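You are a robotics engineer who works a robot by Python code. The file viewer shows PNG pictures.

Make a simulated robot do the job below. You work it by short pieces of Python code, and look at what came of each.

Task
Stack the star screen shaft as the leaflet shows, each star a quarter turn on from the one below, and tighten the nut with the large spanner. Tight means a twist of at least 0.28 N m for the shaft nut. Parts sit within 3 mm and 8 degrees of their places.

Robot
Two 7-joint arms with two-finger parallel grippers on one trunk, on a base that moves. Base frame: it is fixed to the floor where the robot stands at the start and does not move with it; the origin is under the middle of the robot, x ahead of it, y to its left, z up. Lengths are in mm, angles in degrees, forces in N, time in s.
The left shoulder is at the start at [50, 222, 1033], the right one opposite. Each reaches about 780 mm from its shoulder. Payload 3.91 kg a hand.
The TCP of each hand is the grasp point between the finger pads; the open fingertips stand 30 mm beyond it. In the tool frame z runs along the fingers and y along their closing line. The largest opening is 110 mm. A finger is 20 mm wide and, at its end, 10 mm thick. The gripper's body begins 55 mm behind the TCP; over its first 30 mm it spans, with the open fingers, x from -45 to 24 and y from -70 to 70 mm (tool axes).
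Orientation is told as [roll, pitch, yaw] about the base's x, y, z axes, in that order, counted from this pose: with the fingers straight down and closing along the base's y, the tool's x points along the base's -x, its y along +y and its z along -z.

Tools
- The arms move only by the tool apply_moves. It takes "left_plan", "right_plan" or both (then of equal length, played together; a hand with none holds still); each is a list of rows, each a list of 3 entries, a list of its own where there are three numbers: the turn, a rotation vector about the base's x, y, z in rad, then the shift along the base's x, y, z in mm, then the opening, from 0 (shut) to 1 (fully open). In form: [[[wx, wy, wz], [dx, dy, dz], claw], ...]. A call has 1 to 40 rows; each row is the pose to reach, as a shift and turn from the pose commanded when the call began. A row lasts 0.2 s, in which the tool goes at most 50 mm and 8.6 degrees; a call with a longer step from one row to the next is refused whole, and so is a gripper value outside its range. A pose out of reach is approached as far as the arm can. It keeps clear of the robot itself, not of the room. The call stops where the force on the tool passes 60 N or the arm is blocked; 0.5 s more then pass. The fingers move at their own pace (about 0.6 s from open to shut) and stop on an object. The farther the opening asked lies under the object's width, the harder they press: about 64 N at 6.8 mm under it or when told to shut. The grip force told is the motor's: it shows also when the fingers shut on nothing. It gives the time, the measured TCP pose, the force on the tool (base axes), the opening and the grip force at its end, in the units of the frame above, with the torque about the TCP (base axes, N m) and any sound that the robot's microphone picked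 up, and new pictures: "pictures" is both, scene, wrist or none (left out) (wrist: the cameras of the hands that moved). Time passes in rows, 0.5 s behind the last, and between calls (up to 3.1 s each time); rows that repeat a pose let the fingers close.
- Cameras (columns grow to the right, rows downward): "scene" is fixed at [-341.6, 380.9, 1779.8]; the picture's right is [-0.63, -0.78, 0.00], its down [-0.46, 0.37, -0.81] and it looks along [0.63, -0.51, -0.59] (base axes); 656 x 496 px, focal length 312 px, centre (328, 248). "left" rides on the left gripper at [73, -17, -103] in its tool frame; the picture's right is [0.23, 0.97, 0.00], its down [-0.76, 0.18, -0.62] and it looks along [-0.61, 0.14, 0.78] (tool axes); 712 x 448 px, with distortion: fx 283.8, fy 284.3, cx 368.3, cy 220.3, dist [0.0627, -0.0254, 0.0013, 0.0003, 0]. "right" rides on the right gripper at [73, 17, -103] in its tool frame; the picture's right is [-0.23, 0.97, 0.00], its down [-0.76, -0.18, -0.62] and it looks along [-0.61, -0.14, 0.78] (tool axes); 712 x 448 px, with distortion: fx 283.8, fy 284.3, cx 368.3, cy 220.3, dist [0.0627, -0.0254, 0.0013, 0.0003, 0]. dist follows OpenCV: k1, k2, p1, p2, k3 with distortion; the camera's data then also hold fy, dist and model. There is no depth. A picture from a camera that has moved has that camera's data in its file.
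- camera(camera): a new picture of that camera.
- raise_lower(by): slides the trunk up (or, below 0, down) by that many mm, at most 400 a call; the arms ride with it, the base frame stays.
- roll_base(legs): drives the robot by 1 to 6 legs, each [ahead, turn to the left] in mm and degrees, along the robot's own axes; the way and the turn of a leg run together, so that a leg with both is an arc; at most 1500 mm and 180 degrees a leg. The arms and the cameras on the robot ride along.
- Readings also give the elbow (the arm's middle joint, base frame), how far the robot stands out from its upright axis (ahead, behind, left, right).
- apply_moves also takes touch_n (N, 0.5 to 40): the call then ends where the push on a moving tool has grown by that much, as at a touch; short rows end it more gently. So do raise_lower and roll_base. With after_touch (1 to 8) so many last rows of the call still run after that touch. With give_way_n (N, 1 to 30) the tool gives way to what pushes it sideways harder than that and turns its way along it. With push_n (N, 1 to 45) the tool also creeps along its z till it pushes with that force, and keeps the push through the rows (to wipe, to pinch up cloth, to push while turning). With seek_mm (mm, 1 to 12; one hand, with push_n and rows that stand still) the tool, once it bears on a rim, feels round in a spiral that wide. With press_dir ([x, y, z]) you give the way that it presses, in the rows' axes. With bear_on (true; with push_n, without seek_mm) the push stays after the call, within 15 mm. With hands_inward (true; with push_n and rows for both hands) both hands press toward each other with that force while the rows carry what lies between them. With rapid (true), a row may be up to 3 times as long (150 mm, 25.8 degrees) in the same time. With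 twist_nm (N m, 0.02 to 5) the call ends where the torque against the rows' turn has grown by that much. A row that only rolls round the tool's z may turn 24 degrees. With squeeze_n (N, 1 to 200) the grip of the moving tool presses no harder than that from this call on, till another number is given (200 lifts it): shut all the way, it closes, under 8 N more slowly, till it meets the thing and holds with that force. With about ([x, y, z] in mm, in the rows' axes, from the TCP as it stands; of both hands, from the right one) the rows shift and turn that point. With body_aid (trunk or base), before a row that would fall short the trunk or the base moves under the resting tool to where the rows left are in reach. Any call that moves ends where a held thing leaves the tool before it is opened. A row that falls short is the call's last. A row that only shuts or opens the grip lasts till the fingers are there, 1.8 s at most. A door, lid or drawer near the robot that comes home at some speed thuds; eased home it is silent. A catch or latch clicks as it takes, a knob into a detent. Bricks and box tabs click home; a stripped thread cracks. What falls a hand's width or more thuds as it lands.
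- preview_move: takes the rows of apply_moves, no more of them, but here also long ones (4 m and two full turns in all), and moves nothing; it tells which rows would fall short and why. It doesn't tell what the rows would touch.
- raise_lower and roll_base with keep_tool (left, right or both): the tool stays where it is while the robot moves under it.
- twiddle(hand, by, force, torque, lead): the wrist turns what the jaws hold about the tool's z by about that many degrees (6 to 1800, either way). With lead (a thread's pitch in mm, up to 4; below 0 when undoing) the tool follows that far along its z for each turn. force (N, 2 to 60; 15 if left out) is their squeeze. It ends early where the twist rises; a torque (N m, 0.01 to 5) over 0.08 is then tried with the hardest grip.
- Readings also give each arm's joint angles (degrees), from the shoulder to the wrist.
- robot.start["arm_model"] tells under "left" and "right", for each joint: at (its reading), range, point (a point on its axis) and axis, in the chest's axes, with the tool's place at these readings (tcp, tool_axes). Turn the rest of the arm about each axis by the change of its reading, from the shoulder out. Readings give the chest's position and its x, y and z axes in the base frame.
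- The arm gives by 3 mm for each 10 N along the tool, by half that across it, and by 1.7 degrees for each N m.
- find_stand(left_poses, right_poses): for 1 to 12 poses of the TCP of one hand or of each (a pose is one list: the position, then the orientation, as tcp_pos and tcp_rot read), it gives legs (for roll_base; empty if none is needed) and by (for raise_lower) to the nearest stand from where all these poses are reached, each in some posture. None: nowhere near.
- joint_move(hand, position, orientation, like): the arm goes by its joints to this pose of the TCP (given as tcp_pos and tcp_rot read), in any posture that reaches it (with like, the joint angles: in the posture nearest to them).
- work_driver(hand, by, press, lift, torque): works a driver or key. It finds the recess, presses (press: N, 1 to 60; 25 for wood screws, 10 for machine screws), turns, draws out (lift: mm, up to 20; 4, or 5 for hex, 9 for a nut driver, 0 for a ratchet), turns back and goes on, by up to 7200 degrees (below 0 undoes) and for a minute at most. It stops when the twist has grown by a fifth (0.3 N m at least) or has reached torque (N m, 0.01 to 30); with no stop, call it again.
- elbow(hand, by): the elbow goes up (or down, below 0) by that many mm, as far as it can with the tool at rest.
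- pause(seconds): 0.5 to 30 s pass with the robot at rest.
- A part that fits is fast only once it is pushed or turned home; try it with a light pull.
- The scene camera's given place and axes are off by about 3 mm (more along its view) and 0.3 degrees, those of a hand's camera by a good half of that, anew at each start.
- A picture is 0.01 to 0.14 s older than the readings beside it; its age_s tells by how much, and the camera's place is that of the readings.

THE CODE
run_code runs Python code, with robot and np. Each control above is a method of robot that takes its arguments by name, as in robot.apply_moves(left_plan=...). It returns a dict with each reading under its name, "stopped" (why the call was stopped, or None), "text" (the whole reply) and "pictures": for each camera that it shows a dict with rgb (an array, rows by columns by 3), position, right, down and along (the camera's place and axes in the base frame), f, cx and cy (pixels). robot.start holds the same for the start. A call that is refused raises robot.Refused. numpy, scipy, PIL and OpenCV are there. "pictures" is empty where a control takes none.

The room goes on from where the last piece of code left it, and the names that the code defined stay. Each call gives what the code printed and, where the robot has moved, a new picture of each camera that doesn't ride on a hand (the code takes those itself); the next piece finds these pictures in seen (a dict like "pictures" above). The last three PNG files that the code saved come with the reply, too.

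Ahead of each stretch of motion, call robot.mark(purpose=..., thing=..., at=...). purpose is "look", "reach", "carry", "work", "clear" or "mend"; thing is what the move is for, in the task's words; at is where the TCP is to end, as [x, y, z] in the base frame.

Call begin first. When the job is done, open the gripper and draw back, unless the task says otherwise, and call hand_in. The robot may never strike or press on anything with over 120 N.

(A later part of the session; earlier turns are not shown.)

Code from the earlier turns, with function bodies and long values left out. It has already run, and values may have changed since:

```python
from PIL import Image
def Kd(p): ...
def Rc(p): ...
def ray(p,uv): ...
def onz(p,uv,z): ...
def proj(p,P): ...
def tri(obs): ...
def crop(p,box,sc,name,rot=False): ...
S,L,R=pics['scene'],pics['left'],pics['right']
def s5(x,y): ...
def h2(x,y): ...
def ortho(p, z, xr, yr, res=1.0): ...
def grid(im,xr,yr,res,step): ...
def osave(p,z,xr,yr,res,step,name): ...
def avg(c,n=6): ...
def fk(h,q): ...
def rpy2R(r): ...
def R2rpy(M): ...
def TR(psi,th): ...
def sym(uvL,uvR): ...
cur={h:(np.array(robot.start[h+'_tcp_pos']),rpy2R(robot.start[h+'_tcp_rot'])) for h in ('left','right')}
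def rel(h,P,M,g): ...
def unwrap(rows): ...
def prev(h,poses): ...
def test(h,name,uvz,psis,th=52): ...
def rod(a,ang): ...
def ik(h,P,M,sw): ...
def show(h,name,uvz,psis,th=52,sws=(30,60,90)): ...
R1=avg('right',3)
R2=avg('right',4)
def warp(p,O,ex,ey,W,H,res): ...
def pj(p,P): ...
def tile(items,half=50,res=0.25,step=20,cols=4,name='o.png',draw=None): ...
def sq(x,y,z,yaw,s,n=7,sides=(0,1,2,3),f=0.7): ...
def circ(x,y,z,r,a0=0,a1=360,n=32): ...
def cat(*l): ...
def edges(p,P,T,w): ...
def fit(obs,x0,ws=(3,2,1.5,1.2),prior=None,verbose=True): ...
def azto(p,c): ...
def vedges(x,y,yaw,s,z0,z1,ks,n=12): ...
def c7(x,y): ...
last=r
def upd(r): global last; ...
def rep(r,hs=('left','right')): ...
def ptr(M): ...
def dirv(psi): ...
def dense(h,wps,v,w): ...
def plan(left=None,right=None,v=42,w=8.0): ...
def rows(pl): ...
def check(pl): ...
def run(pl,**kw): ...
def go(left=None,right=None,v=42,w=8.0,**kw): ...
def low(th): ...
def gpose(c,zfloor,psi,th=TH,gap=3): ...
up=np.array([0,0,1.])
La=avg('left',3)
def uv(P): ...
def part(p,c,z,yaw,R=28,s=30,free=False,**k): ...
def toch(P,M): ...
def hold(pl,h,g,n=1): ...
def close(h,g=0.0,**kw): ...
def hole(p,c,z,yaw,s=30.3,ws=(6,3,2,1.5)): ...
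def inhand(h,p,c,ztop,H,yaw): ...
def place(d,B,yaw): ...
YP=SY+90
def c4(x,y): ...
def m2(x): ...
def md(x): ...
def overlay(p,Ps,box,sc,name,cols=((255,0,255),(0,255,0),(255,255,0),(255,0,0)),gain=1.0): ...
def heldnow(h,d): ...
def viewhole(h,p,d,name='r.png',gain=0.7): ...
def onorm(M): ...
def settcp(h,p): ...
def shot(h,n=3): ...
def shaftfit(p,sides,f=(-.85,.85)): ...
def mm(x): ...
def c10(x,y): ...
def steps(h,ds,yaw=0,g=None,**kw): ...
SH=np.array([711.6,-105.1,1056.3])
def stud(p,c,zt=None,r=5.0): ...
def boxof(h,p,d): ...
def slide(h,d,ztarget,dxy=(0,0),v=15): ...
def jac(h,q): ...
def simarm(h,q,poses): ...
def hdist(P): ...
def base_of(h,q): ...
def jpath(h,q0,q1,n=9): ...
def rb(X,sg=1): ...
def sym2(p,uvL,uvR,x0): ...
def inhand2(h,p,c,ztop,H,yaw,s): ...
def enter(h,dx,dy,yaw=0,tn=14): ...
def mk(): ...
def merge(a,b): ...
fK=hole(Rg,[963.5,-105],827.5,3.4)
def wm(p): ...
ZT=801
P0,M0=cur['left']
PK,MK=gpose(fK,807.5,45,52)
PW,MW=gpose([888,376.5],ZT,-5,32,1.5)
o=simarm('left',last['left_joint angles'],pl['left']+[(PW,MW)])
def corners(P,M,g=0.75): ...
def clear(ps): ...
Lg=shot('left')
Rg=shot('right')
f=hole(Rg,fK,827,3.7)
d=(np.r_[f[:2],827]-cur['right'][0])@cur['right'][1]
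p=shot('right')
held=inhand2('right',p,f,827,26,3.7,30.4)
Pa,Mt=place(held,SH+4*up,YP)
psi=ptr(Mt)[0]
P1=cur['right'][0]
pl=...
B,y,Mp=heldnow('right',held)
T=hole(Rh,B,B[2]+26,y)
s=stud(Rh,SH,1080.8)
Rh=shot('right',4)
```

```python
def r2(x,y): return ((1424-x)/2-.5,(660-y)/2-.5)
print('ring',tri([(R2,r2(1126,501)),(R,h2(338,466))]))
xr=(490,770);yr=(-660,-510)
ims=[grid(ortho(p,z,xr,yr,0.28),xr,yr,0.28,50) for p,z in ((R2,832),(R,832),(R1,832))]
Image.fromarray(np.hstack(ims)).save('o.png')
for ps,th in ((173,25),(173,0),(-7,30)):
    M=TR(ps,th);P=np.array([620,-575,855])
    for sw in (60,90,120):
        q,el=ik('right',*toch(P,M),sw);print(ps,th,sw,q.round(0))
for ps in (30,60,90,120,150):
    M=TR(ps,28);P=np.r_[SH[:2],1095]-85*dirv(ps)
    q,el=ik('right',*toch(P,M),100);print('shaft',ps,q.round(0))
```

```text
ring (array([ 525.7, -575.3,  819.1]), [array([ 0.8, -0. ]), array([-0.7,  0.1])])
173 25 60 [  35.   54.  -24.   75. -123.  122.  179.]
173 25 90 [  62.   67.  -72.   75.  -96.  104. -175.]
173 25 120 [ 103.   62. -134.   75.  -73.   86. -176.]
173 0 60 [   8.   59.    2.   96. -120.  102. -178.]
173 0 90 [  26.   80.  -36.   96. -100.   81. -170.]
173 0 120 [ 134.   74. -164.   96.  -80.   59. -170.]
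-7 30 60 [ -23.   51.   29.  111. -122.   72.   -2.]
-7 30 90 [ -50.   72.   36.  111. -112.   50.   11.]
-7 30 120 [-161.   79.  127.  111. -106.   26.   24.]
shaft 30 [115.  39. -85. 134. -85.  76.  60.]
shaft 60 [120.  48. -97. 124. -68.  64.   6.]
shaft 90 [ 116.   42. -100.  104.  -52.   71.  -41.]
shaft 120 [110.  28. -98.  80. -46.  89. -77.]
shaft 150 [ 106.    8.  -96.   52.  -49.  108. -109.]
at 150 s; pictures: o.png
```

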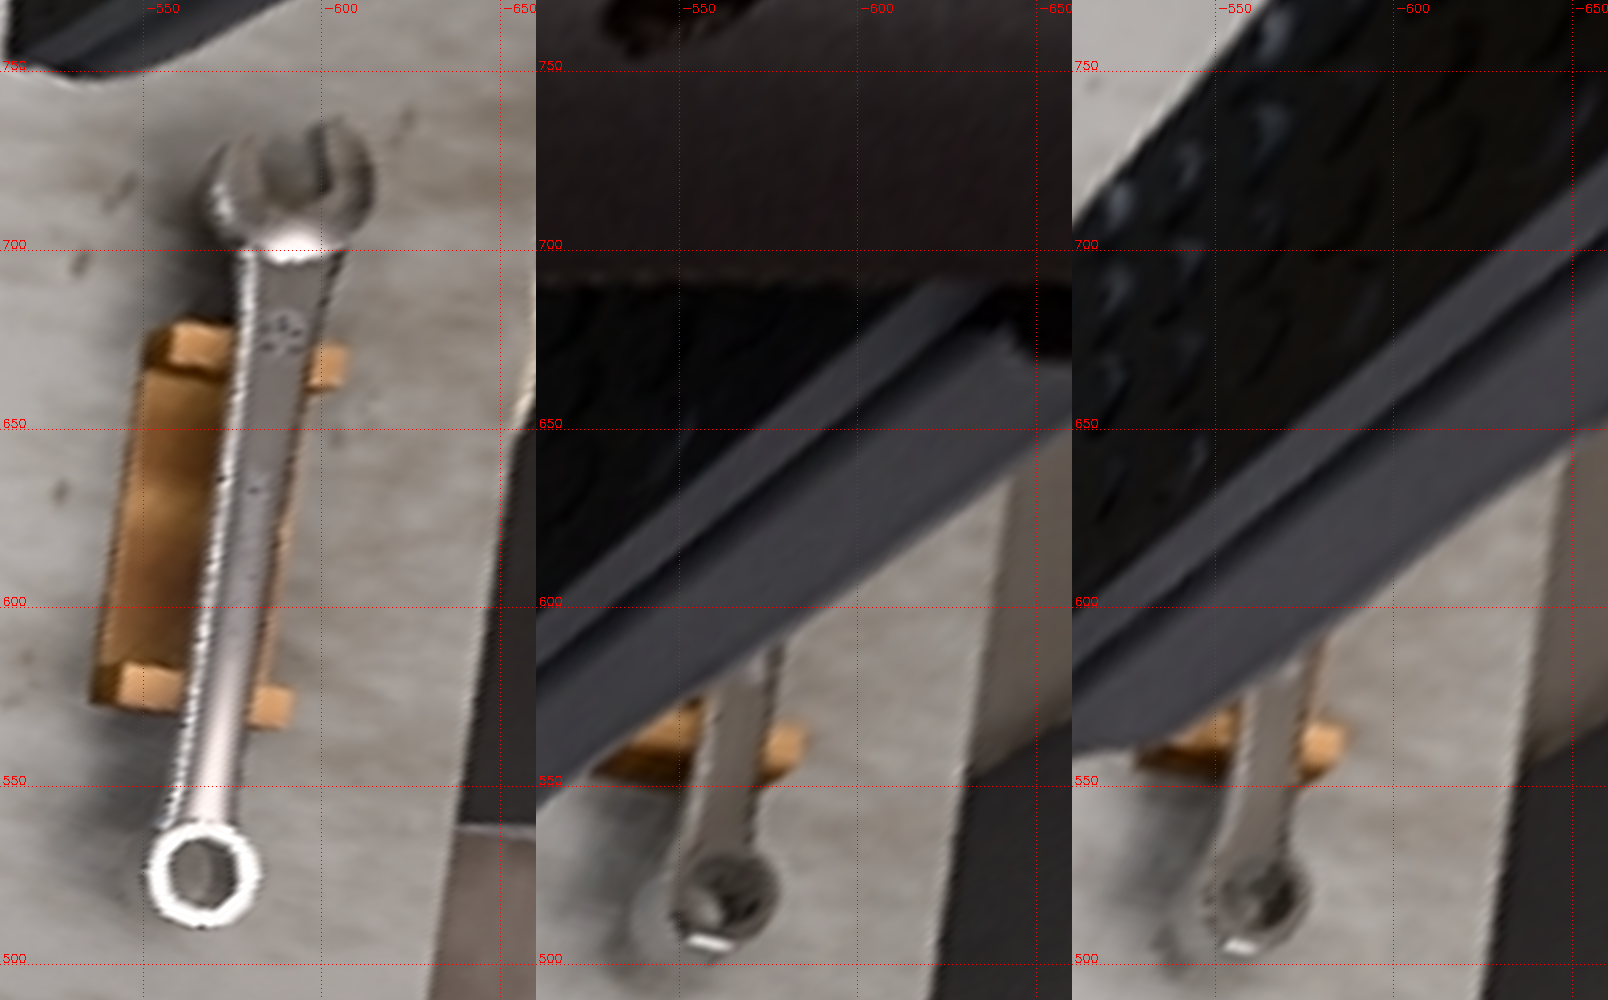

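```python
P0,M0=cur['right']
robot.mark(purpose='clear',thing='sprocket',at=(P0-60*dirv(122)+20*up).round().tolist())
r=close('right',0.75)
P0,M0=cur['right']
Lg=shot('left')
def wash(p,c,z,free=False):
    if free: return fit([(p,lambda x:cat(circ(x[0],x[1],x[2],25.95,n=40),circ(x[0],x[1],x[2],x[3],n=16)))],[c[0],c[1],z,6.3],ws=(4,2,1.5))
    return fit([(p,lambda x:cat(circ(x[0],x[1],z,x[2],n=40),circ(x[0],x[1],z,x[3],n=16)))],[c[0],c[1],26,6.3],ws=(4,2,1.5))
fW=wash(Lg,onz(Lg,h2(730,297),809),809)
FO=9.5;PW,MW=gpose(fW,800.6,-5,32,1.5);FO=14
SPa=-7.7;MS=TR(SPa,40);PS=np.array([638,-590.6,837])-13*dirv(SPa)
pl=plan(right=[(P0-60*dirv(122)+22*up,M0,None,25),([710,-380,1030],TR(62,45),None),(PS+55*up,MS,0.42)],left=[(PW+30*up-6*dirv(-5),MW,None),(PW+10*up,MW,None)],v=42)
print(clear(pl['right']));o=simarm('right',last['right_joint angles'],pl['right']+[(PS,MS)]);print(o[-1][0],uv(o[-1][1]))
o=simarm('left',last['left_joint angles'],pl['left']);print(min(hdist(a[1]) for a in o))
robot.mark(purpose='reach',thing='washer',at=PW.round().tolist())
assert check(pl);r=run(pl)
Lg=shot('left');Rg=shot('right');fW=wash(Lg,fW,809)
crop(Lg,(0,0,712,330),2,'l.png');crop(Rg,(0,0,712,330),2,'r.png')
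```

```text
t 150.9 stopped: None | base [324.4, -46.7, -8.7] chest [324.4, -47.4, 1142.6]
  right [719.4, -116.2, 1073.5] psi/th/roll [122.5  52.    0. ] F [0.2, 0.6, -0.6] T [-0.01, 0.01, 0.02] w 82.5 g 0.0 
    q [90.7, 27.6, -82.1, 83.4, -40.3, 84.0, -74.6] el [590.5, -435.1, 1147.3]
  >> left_mean force: [-0.09, 0.09, 0.09]
  >> right_mean force: [-0.31, -0.79, -1.54]
  >> right joints allow a turn about the tool's z of: [290.0, -110.0]
cam-tcp minus reading [-0.75 -0.28 -0.19]
[889.1  376.5   26.07   6.15] rms 0.10 n 56/56
{'stack': np.float64(217.0), 'vmax': np.float64(46.0), 'leaflet': None, 'zmin': np.float64(863.0)}
[  75.74   98.97 -110.17  108.07 -120.62   18.46   27.99] [ 348. -516. 1143.]
122.24974437601087
21 rows: every row is in reach
t 155.5 stopped: None | base [324.4, -46.8, -8.7] chest [324.4, -47.4, 1142.4]
  left [880.2, 376.2, 844.4] psi/th/roll [-4.6 31.5 -0. ] F [-1.4, -0.2, -0.3] T [-0.01, 0.01, 0.01] w 76.8 g 0.1 
    q [16.0, 70.6, -22.8, 86.5, -113.9, 52.2, 10.6] el [496.5, 430.4, 1045.2]
  right [624.8, -588.8, 891.1] psi/th/roll [-7.5 40.   0.2] F [0.2, 0.1, 0.0] T [0.0, 0.01, -0.01] w 47.1 g 0.1 
    q [75.6, 104.5, -100.0, 113.3, -108.4, 27.3, 17.0] el [235.9, -557.0, 1153.2]
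  >> left joints allow a turn about the tool's z of: [180.0, -200.0]
  >> right joints allow a turn about the tool's z of: [160.0, -190.0]
cam-tcp minus reading [-1.25 -0.35 -0.39]
cam-tcp minus reading [-1.23  0.49  0.57]
[888.47 375.73  26.28   6.25] rms 0.12 n 56/56
at 156 s; pictures: scene, l.png, r.png
```

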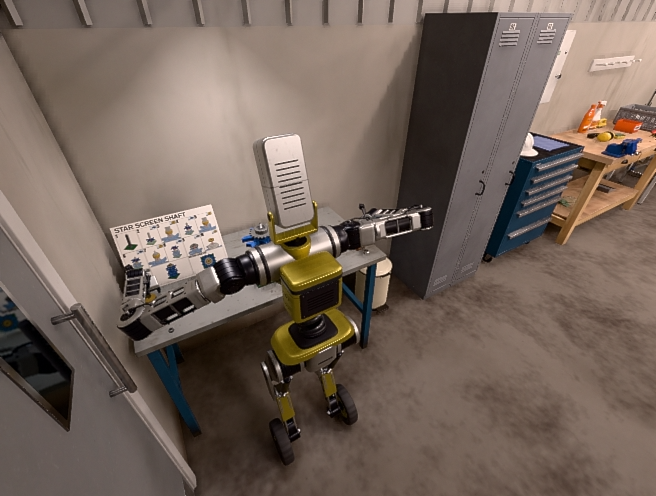

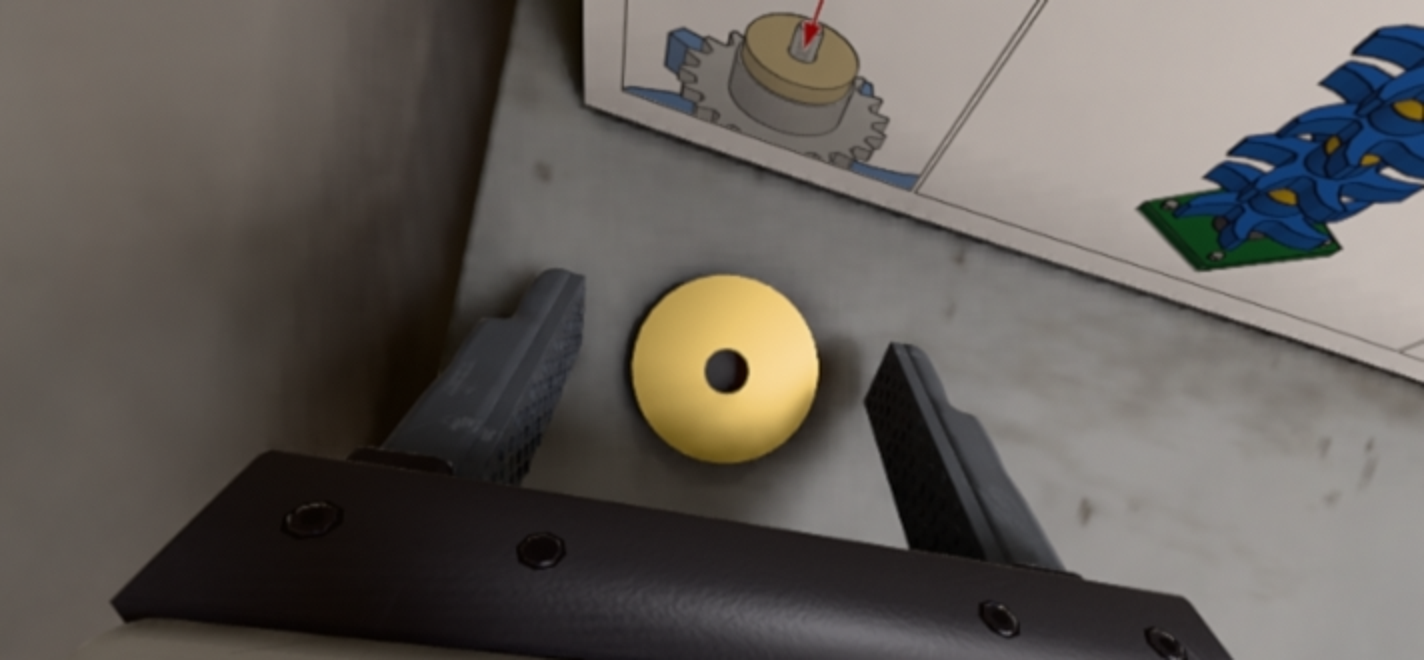

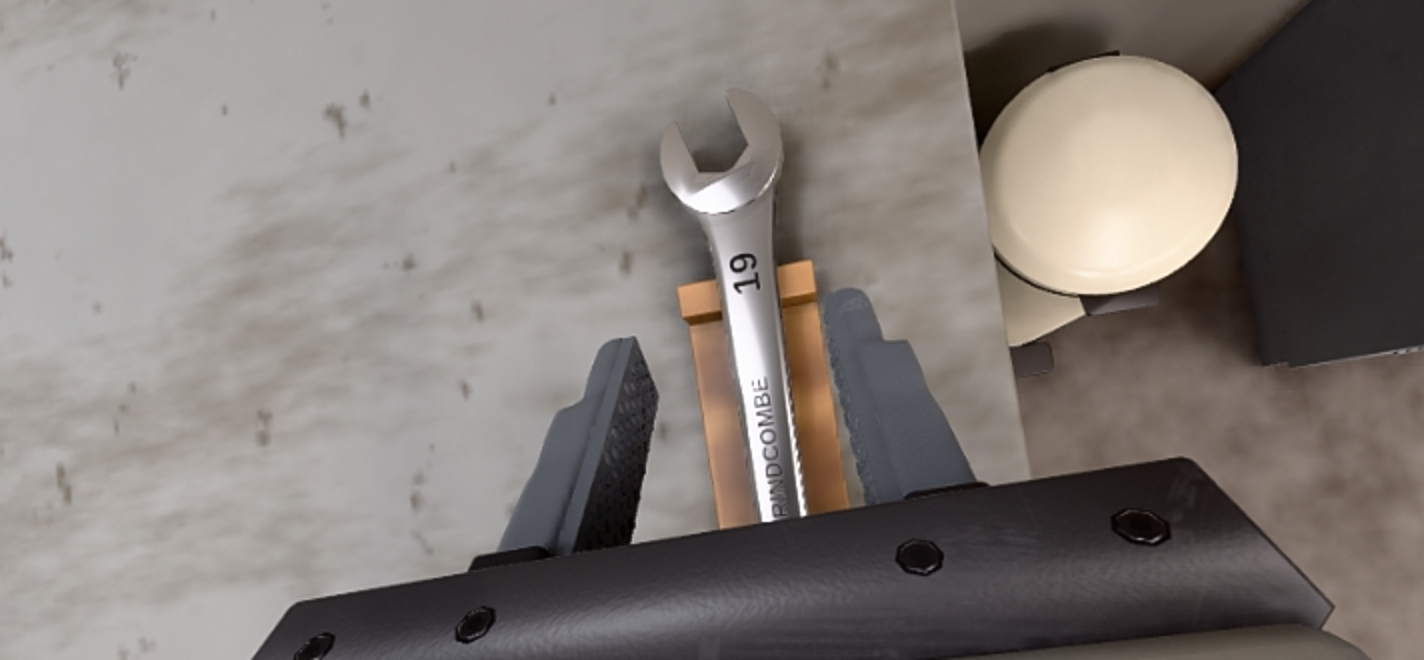

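```python
Rsp=Rg
dd=np.r_[fW[:2],0]-9.5*dirv(-4.6)-cur['left'][0]
r=steps('left',[(dd[0],dd[1],-z) for z in (3,6.5,9,10.3)],touch_n=5)
if r['stopped']: r=steps('left',[(0,0,1)])
r=close('left')
p=shot('left');fW=wash(p,fW,810,True)
P,M=cur['left'];hw=dict(b=(np.r_[fW[:2],fW[2]-8.3]-P)@M,M=M.T@rod([0,0,1],np.radians(ptr(M)[0])),H=8.3,s=12.6);print(hw['b'])
crop(p,(200,60,560,290),3,'l0.png')
SHL=np.array([712.3,-106.8,1055.8])
Pa,Mt=place(hw,[SHL[0],SHL[1],1084],-75)
pl=plan(left=[(P+25*up,None,None,22),([840,190,960],TR(-40,31.5),None),(Pa+12*up-110*dirv(-112),TR(-68,31.5),None),(Pa+18*up-35*dirv(-112),Mt,None),(Pa+10*up,Mt,None,18),(Pa,Mt,None,12)],v=42)
o=simarm('left',last['left_joint angles'],pl['left']);print(min(hdist(a[1]) for a in o),max(uv(a[1])[1] for a in o),o[-1][0],clear(pl['left']))
check(pl)
```

```text
t 156.7 stopped: None | base [324.4, -46.8, -8.7] chest [324.4, -47.4, 1142.4]
  left [880.6, 377.3, 833.1] psi/th/roll [-4.6 31.5 -0. ] F [0.3, -0.1, 0.0] T [0.01, -0.01, 0.01] w 76.8 g 0.0 
    q [16.0, 69.5, -23.3, 85.2, -114.5, 51.2, 9.8] el [499.3, 427.5, 1044.0]
  >> left joints allow a turn about the tool's z of: [180.0, -200.0]
t 157.7 stopped: None | base [324.4, -46.8, -8.7] chest [324.4, -47.4, 1142.4]
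  left [880.3, 377.4, 833.0] psi/th/roll [-4.9 31.7  0.1] F [-0.3, 0.2, 0.8] T [0.0, -0.03, 0.02] w 50.2 g 63.9 
    q [15.7, 69.6, -23.2, 85.3, -114.4, 50.9, 9.9] el [501.0, 427.7, 1040.2]
  >> left_mean force: [0.11, 0.21, 0.1]
  >> right_mean force: [0.25, -0.32, -0.05]
  >> left joints allow a turn about the tool's z of: [180.0, -200.0]
cam-tcp minus reading [ 0.26 -0.51 -1.4 ]
[889.32 377.11 808.61   6.23] rms 0.27 n 56/56
[-9.11 -0.95 31.17]
145.41320435228707 509.0 [ 75.41  21.06 -44.89 115.14 -98.69 101.65  18.15] {'stack': np.float64(229.0), 'vmax': np.float64(577.0), 'leaflet': np.float64(49.0), 'zmin': np.float64(809.0)}
20 rows: every row is in reach
at 158 s; pictures: scene, l0.png
```

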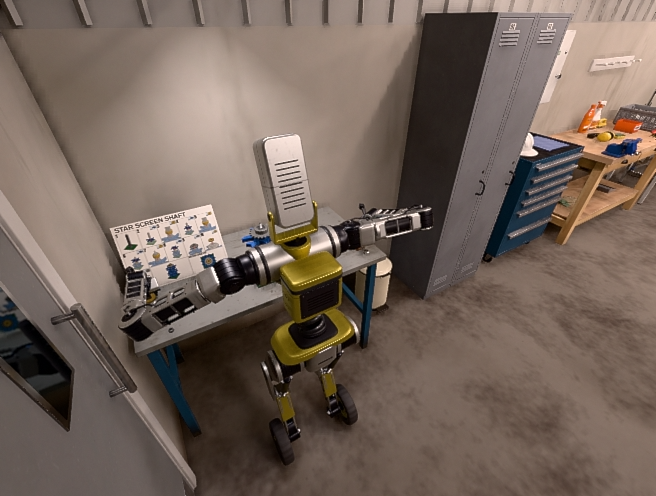

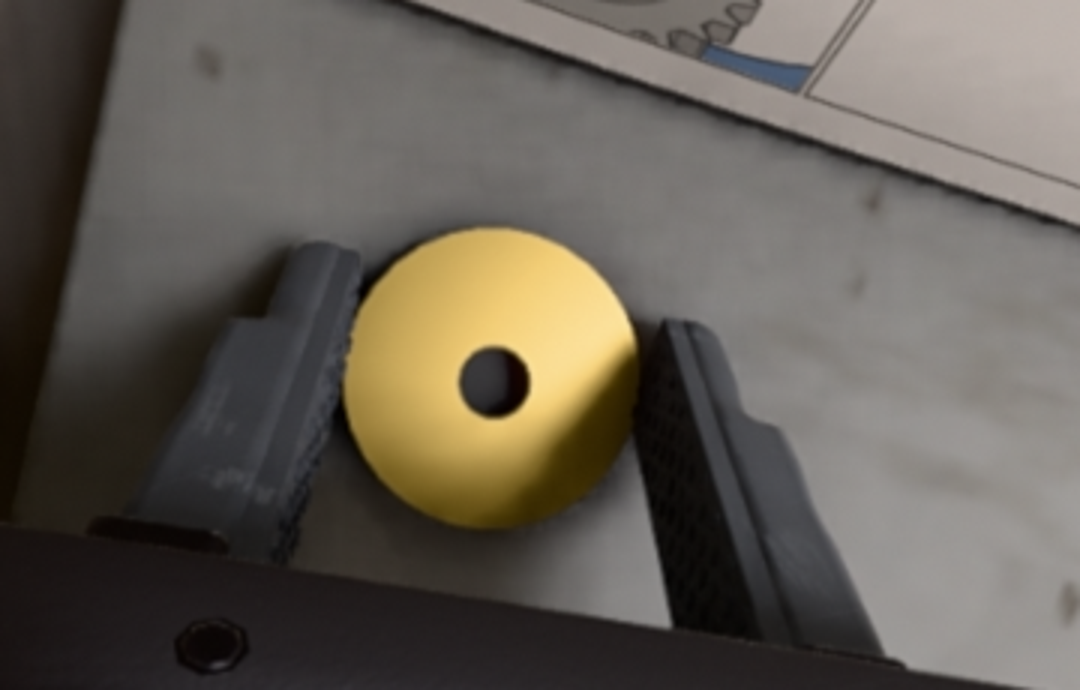

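```python
robot.mark(purpose='carry',thing='washer',at=place(hw,[SHL[0],SHL[1],1060],-75)[0].round().tolist())
r=run(pl)
Lh=shot('left',5)
B,y,Mp=heldnow('left',hw);print(B);T=wash(Lh,B,B[2]+8.3,True)
u,v=pj(Lh,B+8.3*up)[0].astype(int);bx=np.array([u-20,v-20])
overlay(Lh,[circ(*T[:3],6.3,n=16)[0],circ(T[0],T[1],T[2]-8.3,6.3,n=16)[0],circ(T[0],T[1],1079.8,5.15,n=16)[0]],(u-20,v-20,u+20,v+20),20,'l.png')
crop(Lh,(0,0,712,330),2,'l0.png')
```

```text
t 162.0 stopped: None | base [324.4, -46.8, -8.7] chest [324.5, -47.3, 1142.6]
  left [708.6, -95.5, 1118.5] psi/th/roll [-75.1  31.7  -0.1] F [0.6, -0.3, -1.8] T [0.02, -0.01, 0.02] w 50.2 g 63.4 
    q [79.9, 24.7, -49.7, 115.3, -94.8, 96.7, 18.8] el [694.7, 229.9, 1109.0]
  >> left joints allow a turn about the tool's z of: [190.0, -150.0]
cam-tcp minus reading [-1.93 -1.4  -1.  ]
[ 709.82 -105.   1086.19]
[ 709.71 -105.03 1094.22    6.32] rms 0.29 n 54/56
at 162 s; pictures: scene, l.png, l0.png
```

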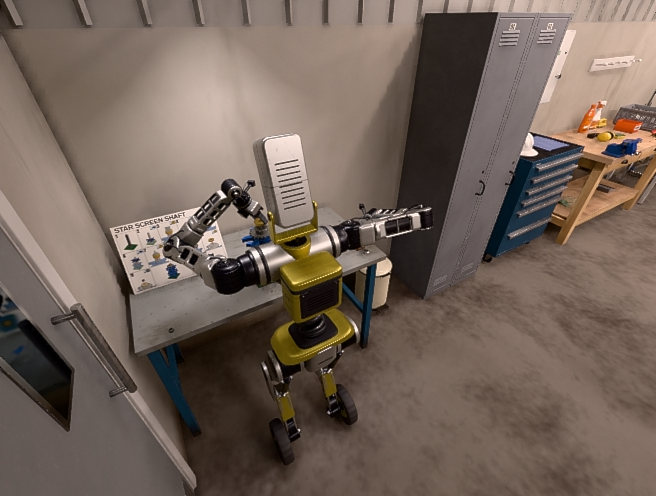

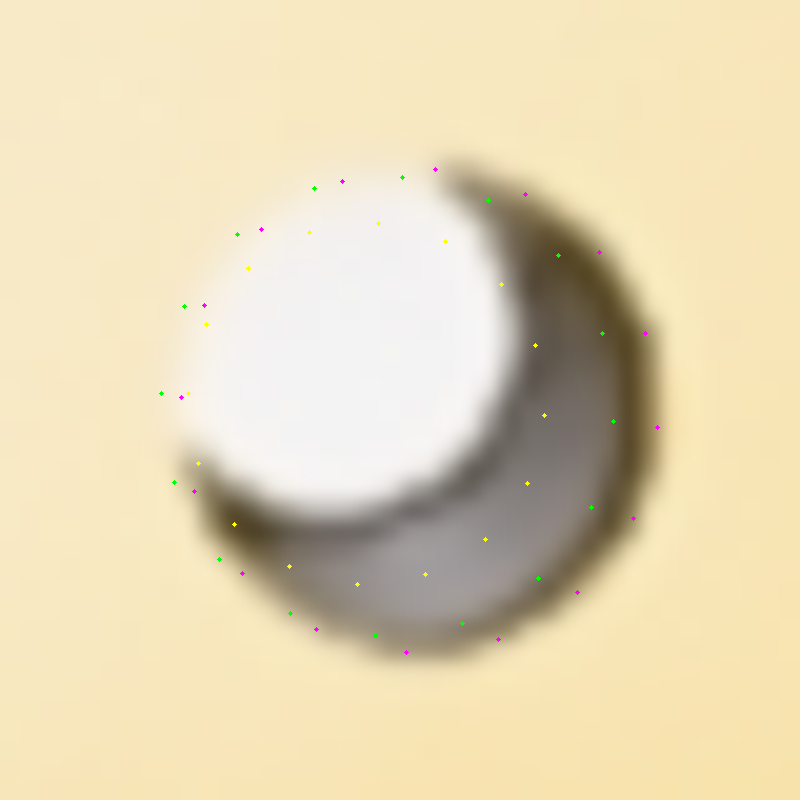

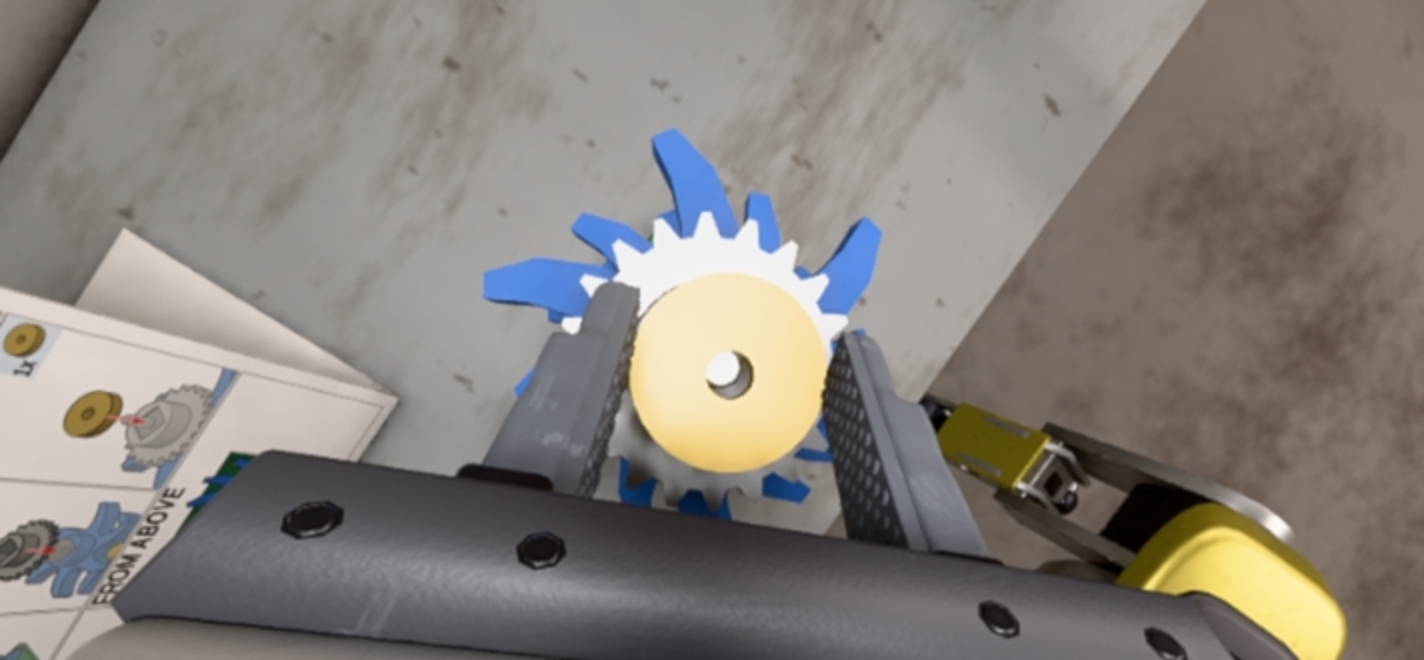

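```python
c=onz(Lh,(bx[0]+338/20-.5,bx[1]+330/20-.5),1079.8);a=np.degrees(np.arctan2(*(T[:2]-c[:2])[::-1]))
s=fit([(Lh,lambda x:circ(x[0],x[1],1079.8,5.15,a-70,a+70,14))],c[:2],ws=(2,1.5));d=s-T[:2];print(c,d)
assert np.linalg.norm(s-c[:2])<1
r=steps('left',[(0.8*d[0],0.8*d[1],-1),(d[0],d[1],-2.5)]+[(d[0],d[1],-z) for z in (4,5.5,7,9,12,16,20,23,25,26.5,28,29.5,31,32.5)],touch_n=8)
print(heldnow('left',hw)[0])
Lh=shot('left',4);print(heldnow('left',hw)[0]);crop(Lh,(250,60,480,260),5,'l0.png')
```

```text
[ 711.51 -106.47] rms 0.16 n 14/14
[ 711.4  -106.56 1079.8 ] [ 1.8  -1.44]
t 165.4 stopped: stopped in row 15 (left hand): the force on the tool changed by as much as was asked; the commanded pose now lies on the row's line, as far along as the tool got | base [324.4, -46.8, -8.7] chest [324.4, -47.3, 1142.6]
  left [709.6, -98.7, 1094.4] psi/th/roll [-75.2  31.9  -0.2] F [-0.1, 0.4, -0.2] T [-0.05, -0.03, 0.0] w 50.2 g 62.4 
    q [76.7, 25.8, -51.5, 116.8, -97.7, 94.3, 17.9] el [692.9, 236.4, 1092.1]
  >> left joints allow a turn about the tool's z of: [190.0, -160.0]
  >> stopped in row 15 (left hand): the force on the tool changed by as much as was asked; the commanded pose now lies on the row's line, as far along as the tool got
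[ 712.84 -106.88 1063.12]
cam-tcp minus reading [-0.75 -0.85 -1.72]
[ 712.01 -107.73 1061.39]
at 165 s; pictures: scene, l0.png
```

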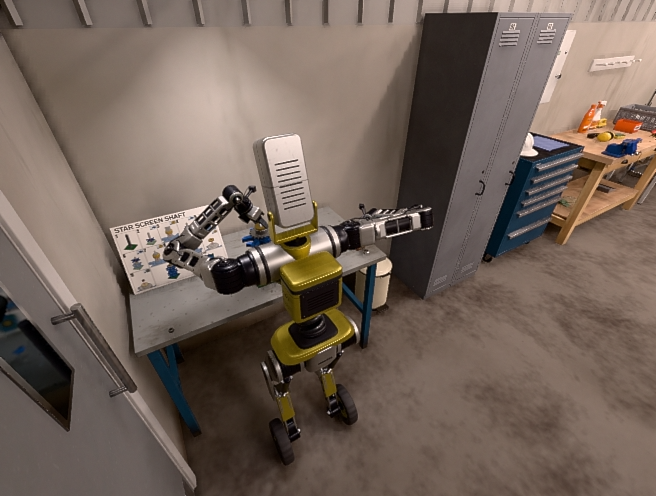

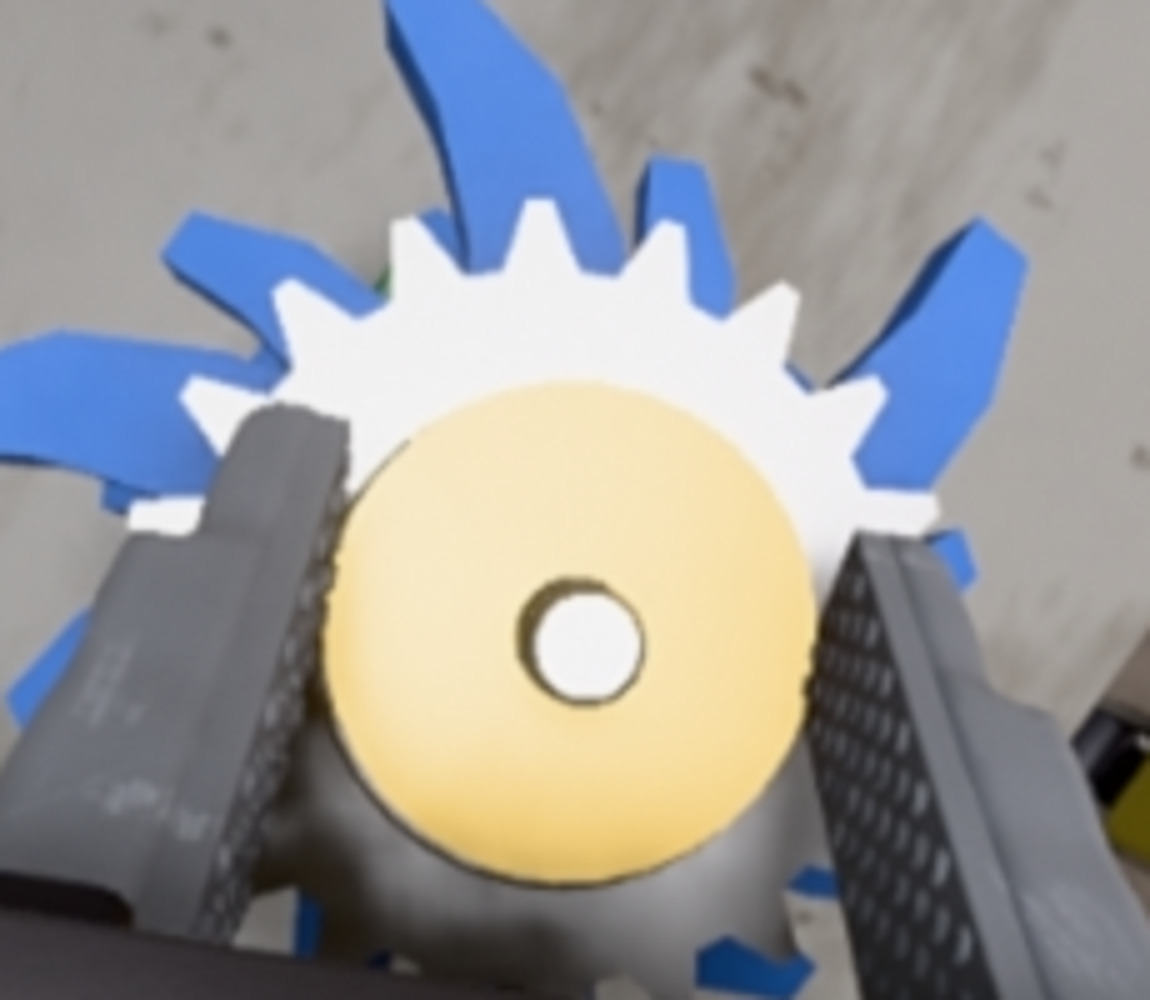

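```python
P0,M0=cur['left']
robot.mark(purpose='clear',thing='washer',at=(P0-50*dirv(-75)+25*up).round().tolist())
r=close('left',0.66)
Lwash=shot('left');print(wash(Lwash,SHL,1069,True));print(stud(Lwash,SHL,1080))
P0,M0=cur['left']
NUT=np.array([654.5,358,810.6])
for ps in (-100,-40,20):
  for via,vp in (([700,130,1000],20),([770,130,920],20),([620,110,900],20),([600,130,880],10)):
    PN=np.r_[NUT[:2],800.6+1.5+30];MN=TR(ps,0)
    tp=plan(left=[(P0-50*dirv(-75)+25*up,M0,None,25),(via,TR((ps-75)/2,vp),None),(PN+45*up,MN,0.36)],v=42)
    o=simarm('left',last['left_joint angles'],tp['left']+[(PN,MN)]);print(ps,via,round(min(hdist(a[1]) for a in o)),max(uv(a[1])[1] for a in o),o[-1][0].round(),uv(o[-1][1]),max(a[0][5] for a in o).round(),clear(tp['left']))
```

```text
t 166.0 stopped: None | base [324.4, -46.8, -8.7] chest [324.4, -47.4, 1142.6]
  left [709.5, -98.8, 1094.3] psi/th/roll [-75.2  31.9  -0.2] F [-0.3, 0.3, 0.0] T [0.01, -0.01, 0.0] w 72.0 g 0.1 
    q [76.7, 25.8, -51.5, 116.8, -97.8, 94.3, 17.9] el [692.9, 236.4, 1092.1]
  >> left_mean force: [-0.21, 0.0, 0.41]
  >> right_mean force: [-0.09, -0.23, -0.07]
  >> left joints allow a turn about the tool's z of: [190.0, -160.0]
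cam-tcp minus reading [-0.67 -0.74 -1.72]
[ 712.31 -107.43 1070.17    6.01] rms 0.45 n 50/56
[ 712.31 -107.43 1070.17    6.01]
[ 711.62 -107.12    5.11] rms 0.09 n 28/28
[ 711.62 -107.12    5.11]
-100 [700, 130, 1000] 82 523.0 [ 25. 103. -60. 118. -96.  54. -70.] [ 367.  519. 1192.] 99.0 {'stack': np.float64(165.0), 'vmax': np.float64(501.0), 'leaflet': np.float64(257.0), 'zmin': np.float64(847.0)}
-100 [770, 130, 920] 80 523.0 [ 28. 103. -62. 118. -96.  55. -70.] [ 365.  519. 1189.] 98.0 {'stack': np.float64(118.0), 'vmax': np.float64(501.0), 'leaflet': np.float64(144.0), 'zmin': np.float64(847.0)}
-100 [620, 110, 900] 82 523.0 [ 25. 103. -60. 118. -96.  54. -70.] [ 367.  519. 1192.] 98.0 {'stack': np.float64(116.0), 'vmax': np.float64(501.0), 'leaflet': np.float64(276.0), 'zmin': np.float64(847.0)}
-100 [600, 130, 880] 78 523.0 [ 30. 102. -64. 118. -96.  56. -70.] [ 363.  520. 1186.] 99.0 {'stack': np.float64(103.0), 'vmax': np.float64(501.0), 'leaflet': np.float64(281.0), 'zmin': np.float64(847.0)}
-40 [700, 130, 1000] 79 523.0 [ 29. 102. -63. 118. -96.  55. -10.] [ 365.  520. 1188.] 99.0 {'stack': np.float64(147.0), 'vmax': np.float64(538.0), 'leaflet': np.float64(260.0), 'zmin': np.float64(847.0)}
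-40 [770, 130, 920] 79 523.0 [ 29. 103. -63. 118. -96.  55. -10.] [ 365.  520. 1188.] 99.0 {'stack': np.float64(106.0), 'vmax': np.float64(538.0), 'leaflet': np.float64(146.0), 'zmin': np.float64(847.0)}
-40 [620, 110, 900] 80 523.0 [ 27. 103. -62. 118. -96.  55. -10.] [ 366.  519. 1190.] 99.0 {'stack': np.float64(125.0), 'vmax': np.float64(538.0), 'leaflet': np.float64(277.0), 'zmin': np.float64(847.0)}
-40 [600, 130, 880] 76 523.0 [ 32. 102. -66. 118. -97.  56. -10.] [ 363.  520. 1185.] 100.0 {'stack': np.float64(113.0), 'vmax': np.float64(538.0), 'leaflet': np.float64(281.0), 'zmin': np.float64(847.0)}
20 [700, 130, 1000] 76 523.0 [ 34. 102. -67. 118. -97.  56.  50.] [ 361.  520. 1183.] 100.0 {'stack': np.float64(144.0), 'vmax': np.float64(546.0), 'leaflet': np.float64(277.0), 'zmin': np.float64(847.0)}
20 [770, 130, 920] 78 523.0 [ 30. 102. -64. 118. -96.  56.  50.] [ 364.  520. 1187.] 99.0 {'stack': np.float64(100.0), 'vmax': np.float64(546.0), 'leaflet': np.float64(158.0), 'zmin': np.float64(847.0)}
20 [620, 110, 900] 77 523.0 [ 31. 102. -65. 118. -97.  56.  50.] [ 363.  520. 1186.] 99.0 {'stack': np.float64(121.0), 'vmax': np.float64(546.0), 'leaflet': np.float64(280.0), 'zmin': np.float64(847.0)}
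20 [600, 130, 880] 75 523.0 [ 34. 102. -67. 118. -97.  56.  50.] [ 361.  520. 1183.] 100.0 {'stack': np.float64(126.0), 'vmax': np.float64(546.0), 'leaflet': np.float64(280.0), 'zmin': np.float64(846.0)}
at 166 s; pictures: scene
```

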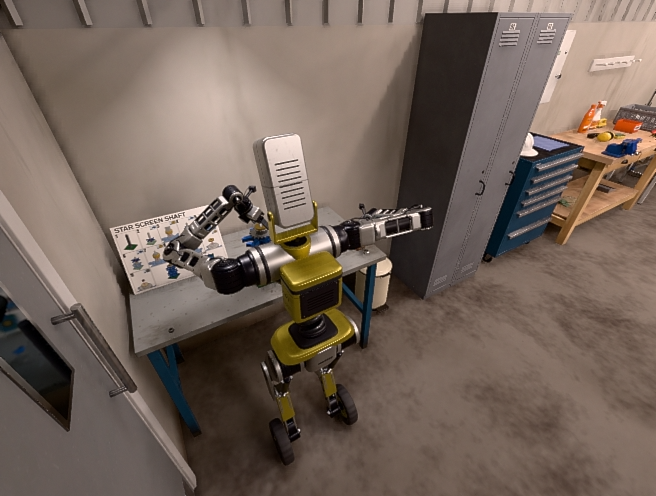

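```python
MN=TR(-40,0)
for sw in (30,45,120,130,140,150,160):
    q,el=ik('left',*toch(PN,MN),sw);E=base_of('left',q)[2];print(sw,q.round(),uv(E),hdist(E).round())
Pv=np.array([700,120,1030.]);Mv=TR(-58,16)
t1=plan(left=[(P0-50*dirv(-75)+25*up,M0,None,25),(Pv,Mv,0.5)],v=42)
o=simarm('left',last['left_joint angles'],t1['left']);print('via',o[-1][0].round(),uv(o[-1][1]))
sv=cur['left'];cur['left']=(Pv,Mv);t2=plan(left=[(PN+45*up,MN,0.36)]);cur['left']=(PN,MN);t3=plan(left=[(PN+40*up,MN,0),([700,60,1090],MN,0),([712,-107,1125],MN,0)]);cur['left']=sv
for sw in (30,40,50,100,115,130):
    q,el=ik('left',*toch(Pv,Mv),sw);o=simarm('left',q,t2['left']+[(PN,MN)]);o3=simarm('left',o[-1][0],t3['left'])
    print(sw,q.round(),round(el[2]+1142),'->',o[-1][0].round(),uv(o[-1][1]),round(min(hdist(a[1]) for a in o)),round(min(hdist(a[1]) for a in o3)),o3[-1][0].round())
```

```text
30 [ -10.   27.   36.  118. -147.  122.  -47.] [351. 373. 885.] 205.0
45 [ -18.   38.   32.  118. -134.  113.  -36.] [324. 417. 920.] 155.0
120 [-155.   77.  120.  118.  -96.   54.  -10.] [ 367.  519. 1192.] 90.0
130 [-179.   72.  138.  118.  -91.   46.   -9.] [ 393.  512. 1224.] 116.0
140 [167.  65. 146. 118. -86.  37. -10.] [ 422.  499. 1251.] 148.0
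150 [157.  58. 149. 118. -80.  28. -12.] [ 453.  482. 1274.] 183.0
160 [150.  51. 150. 118. -69.  20. -17.] [ 485.  461. 1290.] 221.0
via [ 61.  66. -40. 132. -87.  99.  13.] [ 505.  490. 1090.]
30 [  40.   33.   -6.  132. -104.  135.    9.] 962 -> [ -21.   41.   32.  118. -131.  111.  -33.] [318. 429. 933.] 134 134 [  79.   -4.  -40.   90. -107.  139.   50.]
40 [ 42.  42. -12. 132. -99. 126.  12.] 987 -> [ -24.   46.   31.  118. -127.  106.  -30.] [312. 445. 953.] 117 115 [ 83.   1. -46.  90. -99. 133.  52.]
50 [ 45.  50. -18. 132. -94. 117.  13.] 1018 -> [ -30.   51.   30.  118. -122.  101.  -26.] [306. 464. 979.] 98 95 [ 87.   4. -51.  90. -94. 128.  53.]
100 [ 138.   69. -127.  132.  -75.   71.    9.] 1223 -> [ 128.  112. -143.  118. -110.   82.  -17.] [ 312.  506. 1069.] 66 65 [ 131.   12. -108.   90.  -50.   84.   38.]
115 [ 159.   59. -152.  132.  -67.   58.    4.] 1286 -> [ 189.   74. -227.  118.  -93.   49.  -10.] [ 383.  515. 1212.] 100 100 [ 145.    5. -126.   90.  -32.   74.   26.]
130 [ 167.   46. -165.  132.  -56.   45.   -5.] 1341 -> [ 165.   64. -214.  118.  -86.   36.  -10.] [ 426.  498. 1254.] 146 146 [ 152.   -1. -135.   90.  -20.   70.   18.]
at 166 s; pictures: none, as the robot has not moved
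```

```python
Pv=np.array([690,165,905.]);Mv=TR(-55,18)
t1=plan(left=[(P0-50*dirv(-75)+22*up,M0,None,25),([695,80,1040],TR(-65,24),None),(Pv,Mv,0.45)],v=42)
o=simarm('left',last['left_joint angles'],t1['left']);print('via',o[-1][0].round(),uv(o[-1][1]),round(min(hdist(a[1]) for a in o)),clear(t1['left']))
sv=cur['left'];cur['left']=(Pv,Mv);t2=plan(left=[(PN+35*up,MN,0.36)]);cur['left']=sv
for sw in (30,35,40,45):
    q,el=ik('left',*toch(Pv,Mv),sw);o=simarm('left',q,t2['left']+[(PN,MN)])
    print(sw,q.round(),round(el[2]+1142),'->',o[-2][0].round(),o[-1][0].round(),uv(o[-1][1]),round(min(hdist(a[1]) for a in o)))
robot.mark(purpose='reach',thing='nut',at=PN.round().tolist())
assert check(t1) and clear(t1['left'])['stack']>105;r=run(t1)
```

```text
via [  34.   84.  -45.  136. -103.   68.    4.] [ 417.  519. 1111.] 135 {'stack': np.float64(155.0), 'vmax': np.float64(370.0), 'leaflet': np.float64(229.0), 'zmin': np.float64(873.0)}
30 [   4.   30.    9.  136. -127.  119.  -19.] 889 -> [ -16.   41.   35.  121. -130.  119.  -34.] [ -18.   38.   32.  118. -134.  113.  -36.] [323. 418. 922.] 147
35 [   3.   35.    8.  136. -124.  115.  -16.] 901 -> [ -19.   44.   35.  121. -127.  116.  -31.] [ -21.   41.   32.  118. -131.  110.  -33.] [318. 430. 934.] 135
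40 [   2.   39.    6.  136. -121.  111.  -13.] 914 -> [ -21.   46.   34.  121. -124.  113.  -29.] [ -23.   44.   31.  118. -128.  108.  -31.] [313. 440. 946.] 124
45 [   2.   44.    5.  136. -119.  107.  -11.] 930 -> [ -24.   49.   35.  121. -121.  110.  -27.] [ -26.   47.   31.  118. -125.  105.  -29.] [310. 450. 959.] 114
12 rows: every row is in reach
t 169.0 stopped: None | base [324.4, -46.8, -8.7] chest [324.4, -47.4, 1142.6]
  left [691.3, 165.1, 903.8] psi/th/roll [-54.8  18.1   0.2] F [-0.3, -0.1, -0.2] T [0.01, 0.0, -0.04] w 48.3 g 0.1 
    q [32.6, 83.7, -44.7, 135.1, -103.3, 67.4, 4.0] el [493.3, 449.2, 1115.3]
  >> left joints allow a turn about the tool's z of: [170.0, -170.0]
at 169 s; pictures: scene
```

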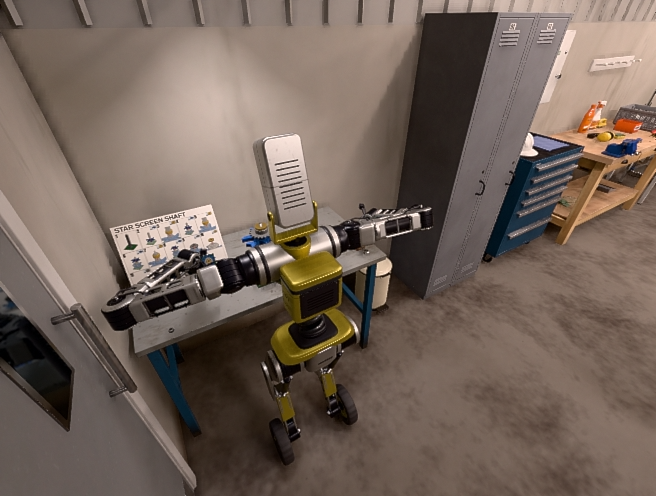

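```python
r=robot.elbow(hand='left',by=-205);upd(r);rep(r,('left',))
t2=plan(left=[(PN+32*up-5*dirv(-40),TR(-40,8),0.36)],v=40)
o=simarm('left',last['left_joint angles'],t2['left']+[(PN,MN)]);print(o[-2][0].round(),uv(o[-2][1]),round(min(hdist(a[1]) for a in o)))
assert check(t2) and min(hdist(a[1]) for a in o)>105;r=run(t2);print(hdist(np.array(r['left_elbow'])))
Ln=shot('left',5);crop(Ln,(0,0,712,330),2,'l.png')
tile([(Ln,[654,358,810.6])],half=25,res=0.06,step=10,cols=1)
```

```text
t 171.2 stopped: None | base [324.4, -46.8, -8.7] chest [324.6, -47.9, 1142.8]
  left [692.2, 165.4, 904.1] psi/th/roll [-54.8  18.2   0.2] F [0.0, 0.9, 0.1] T [0.02, 0.03, 0.01] w 48.3 g 0.2 
    q [2.5, 35.6, 7.7, 135.0, -123.8, 114.0, -15.7] el [470.3, 332.3, 904.0]
[ -23.   39.   42.  121. -124.  111.  -36.] [307. 422. 931.] 140
7 rows: every row is in reach
t 172.9 stopped: None | base [324.4, -46.8, -8.7] chest [324.6, -47.8, 1142.3]
  left [651.4, 360.8, 864.4] psi/th/roll [-40.2   8.    0.2] F [-1.7, 0.1, 0.0] T [-0.02, -0.01, 0.0] w 40.6 g 0.1 
    q [-35.5, 49.6, 42.3, 121.1, -114.1, 98.3, -29.2] el [352.1, 410.0, 986.8]
  >> left joints allow a turn about the tool's z of: [150.0, -210.0]
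110.22250223978767
cam-tcp minus reading [ 0.2   0.99 -1.8 ]
at 173 s; pictures: scene, l.png, o.png
```

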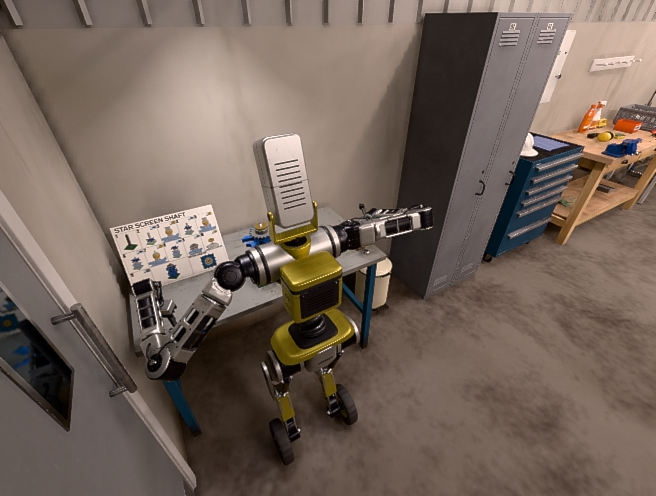

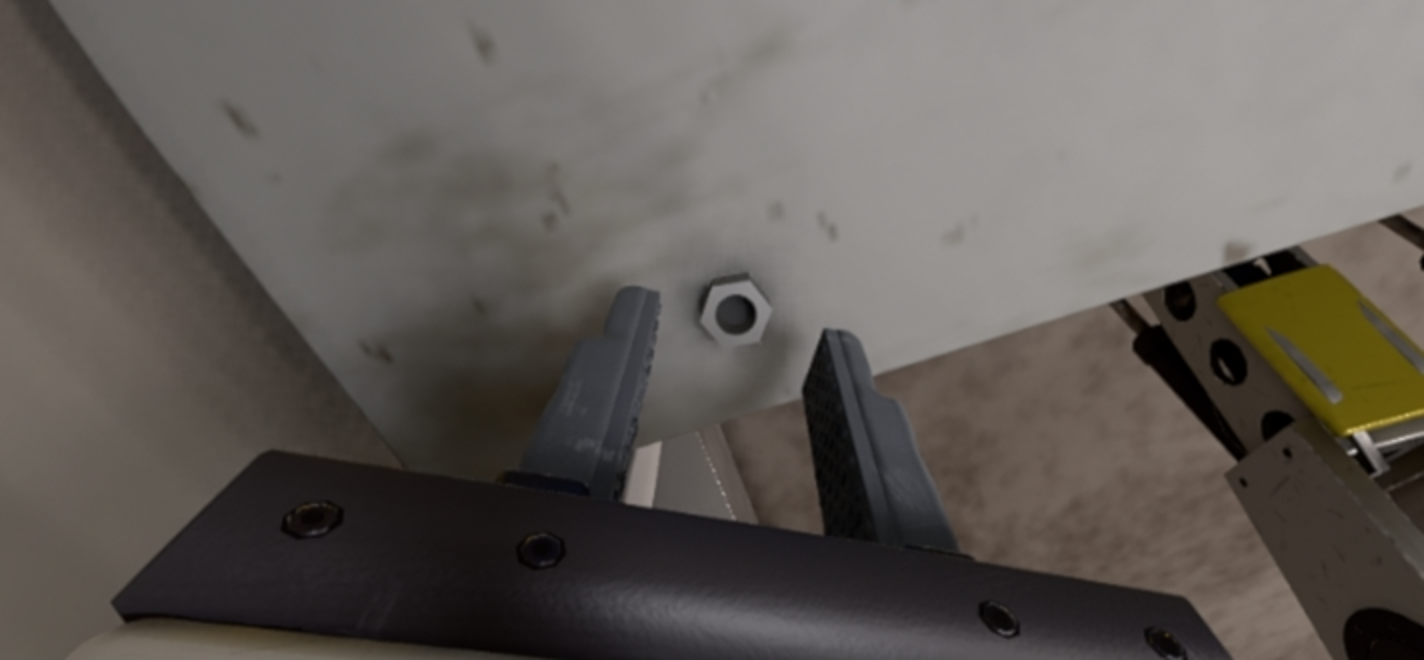

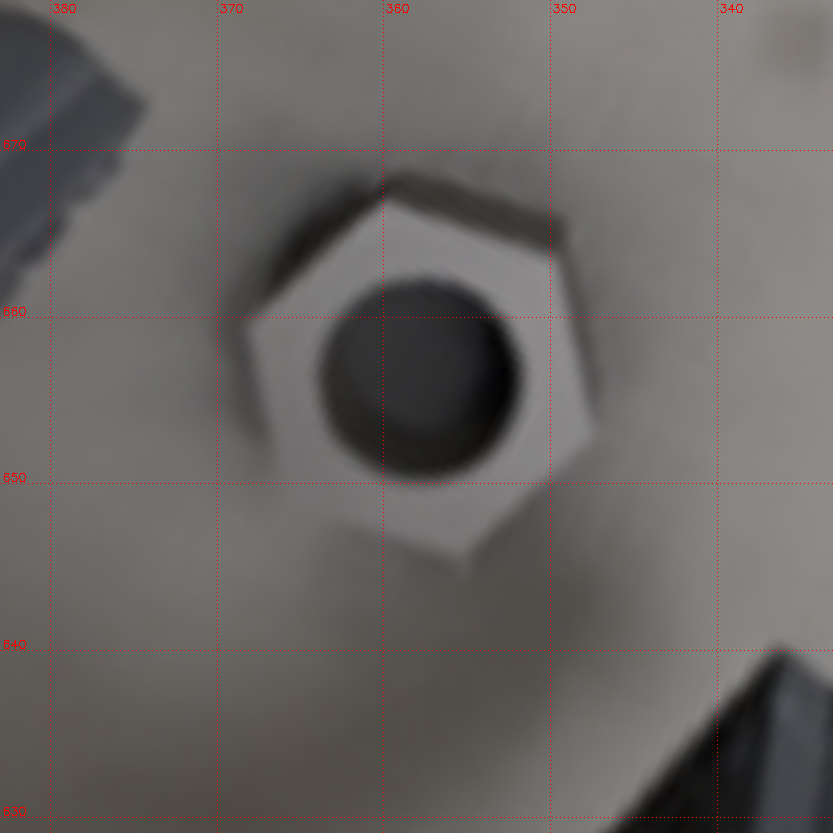

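```python
def hexa(x,y,z,yaw,af,sides=range(6),n=5,f=0.6):
    P=[];T=[]
    for k in sides:
        a=np.radians(yaw+60*k);nn=np.array([np.cos(a),np.sin(a),0]);t=np.array([-nn[1],nn[0],0])
        for u in np.linspace(-f,f,n): P.append(np.array([x,y,z])+af/2*(nn+u*t*0.577));T.append(t)
    return np.array(P),np.array(T)
fN=fit([(Ln,lambda x:cat(hexa(x[0],x[1],810.6,x[2],x[3],(0,1,3,4,5)),circ(x[0],x[1],810.6,x[4],n=20)))],[656.3,357.8,42,19,6.1],ws=(1.5,1.2,1))
for p,qs in ((Ln,[(828,329),(804,388),(659,292)]),(La,[(906,346),(877,404),(570,274)])):
    settcp('left',p);P,M=p['tcp']
    for q in qs:
        o,v=ray(p,h2(*q));o=(o-P)@M;v=v@M;print(o+v*(30-o[2])/v[2])
crop(Ln,(290,125,450,215),9,'l.png')
```

```text
[656.27 357.81  42.36  18.97   6.07] rms 0.09 n 45/45
[10.96 21.47 30.  ]
[-7.74 20.85 30.  ]
[ 11.07 -22.45  30.  ]
[10.81 42.99 30.  ]
[-8.27 42.61 30.  ]
[ 10.63 -43.89  30.  ]
at 173 s; pictures: l.png
```

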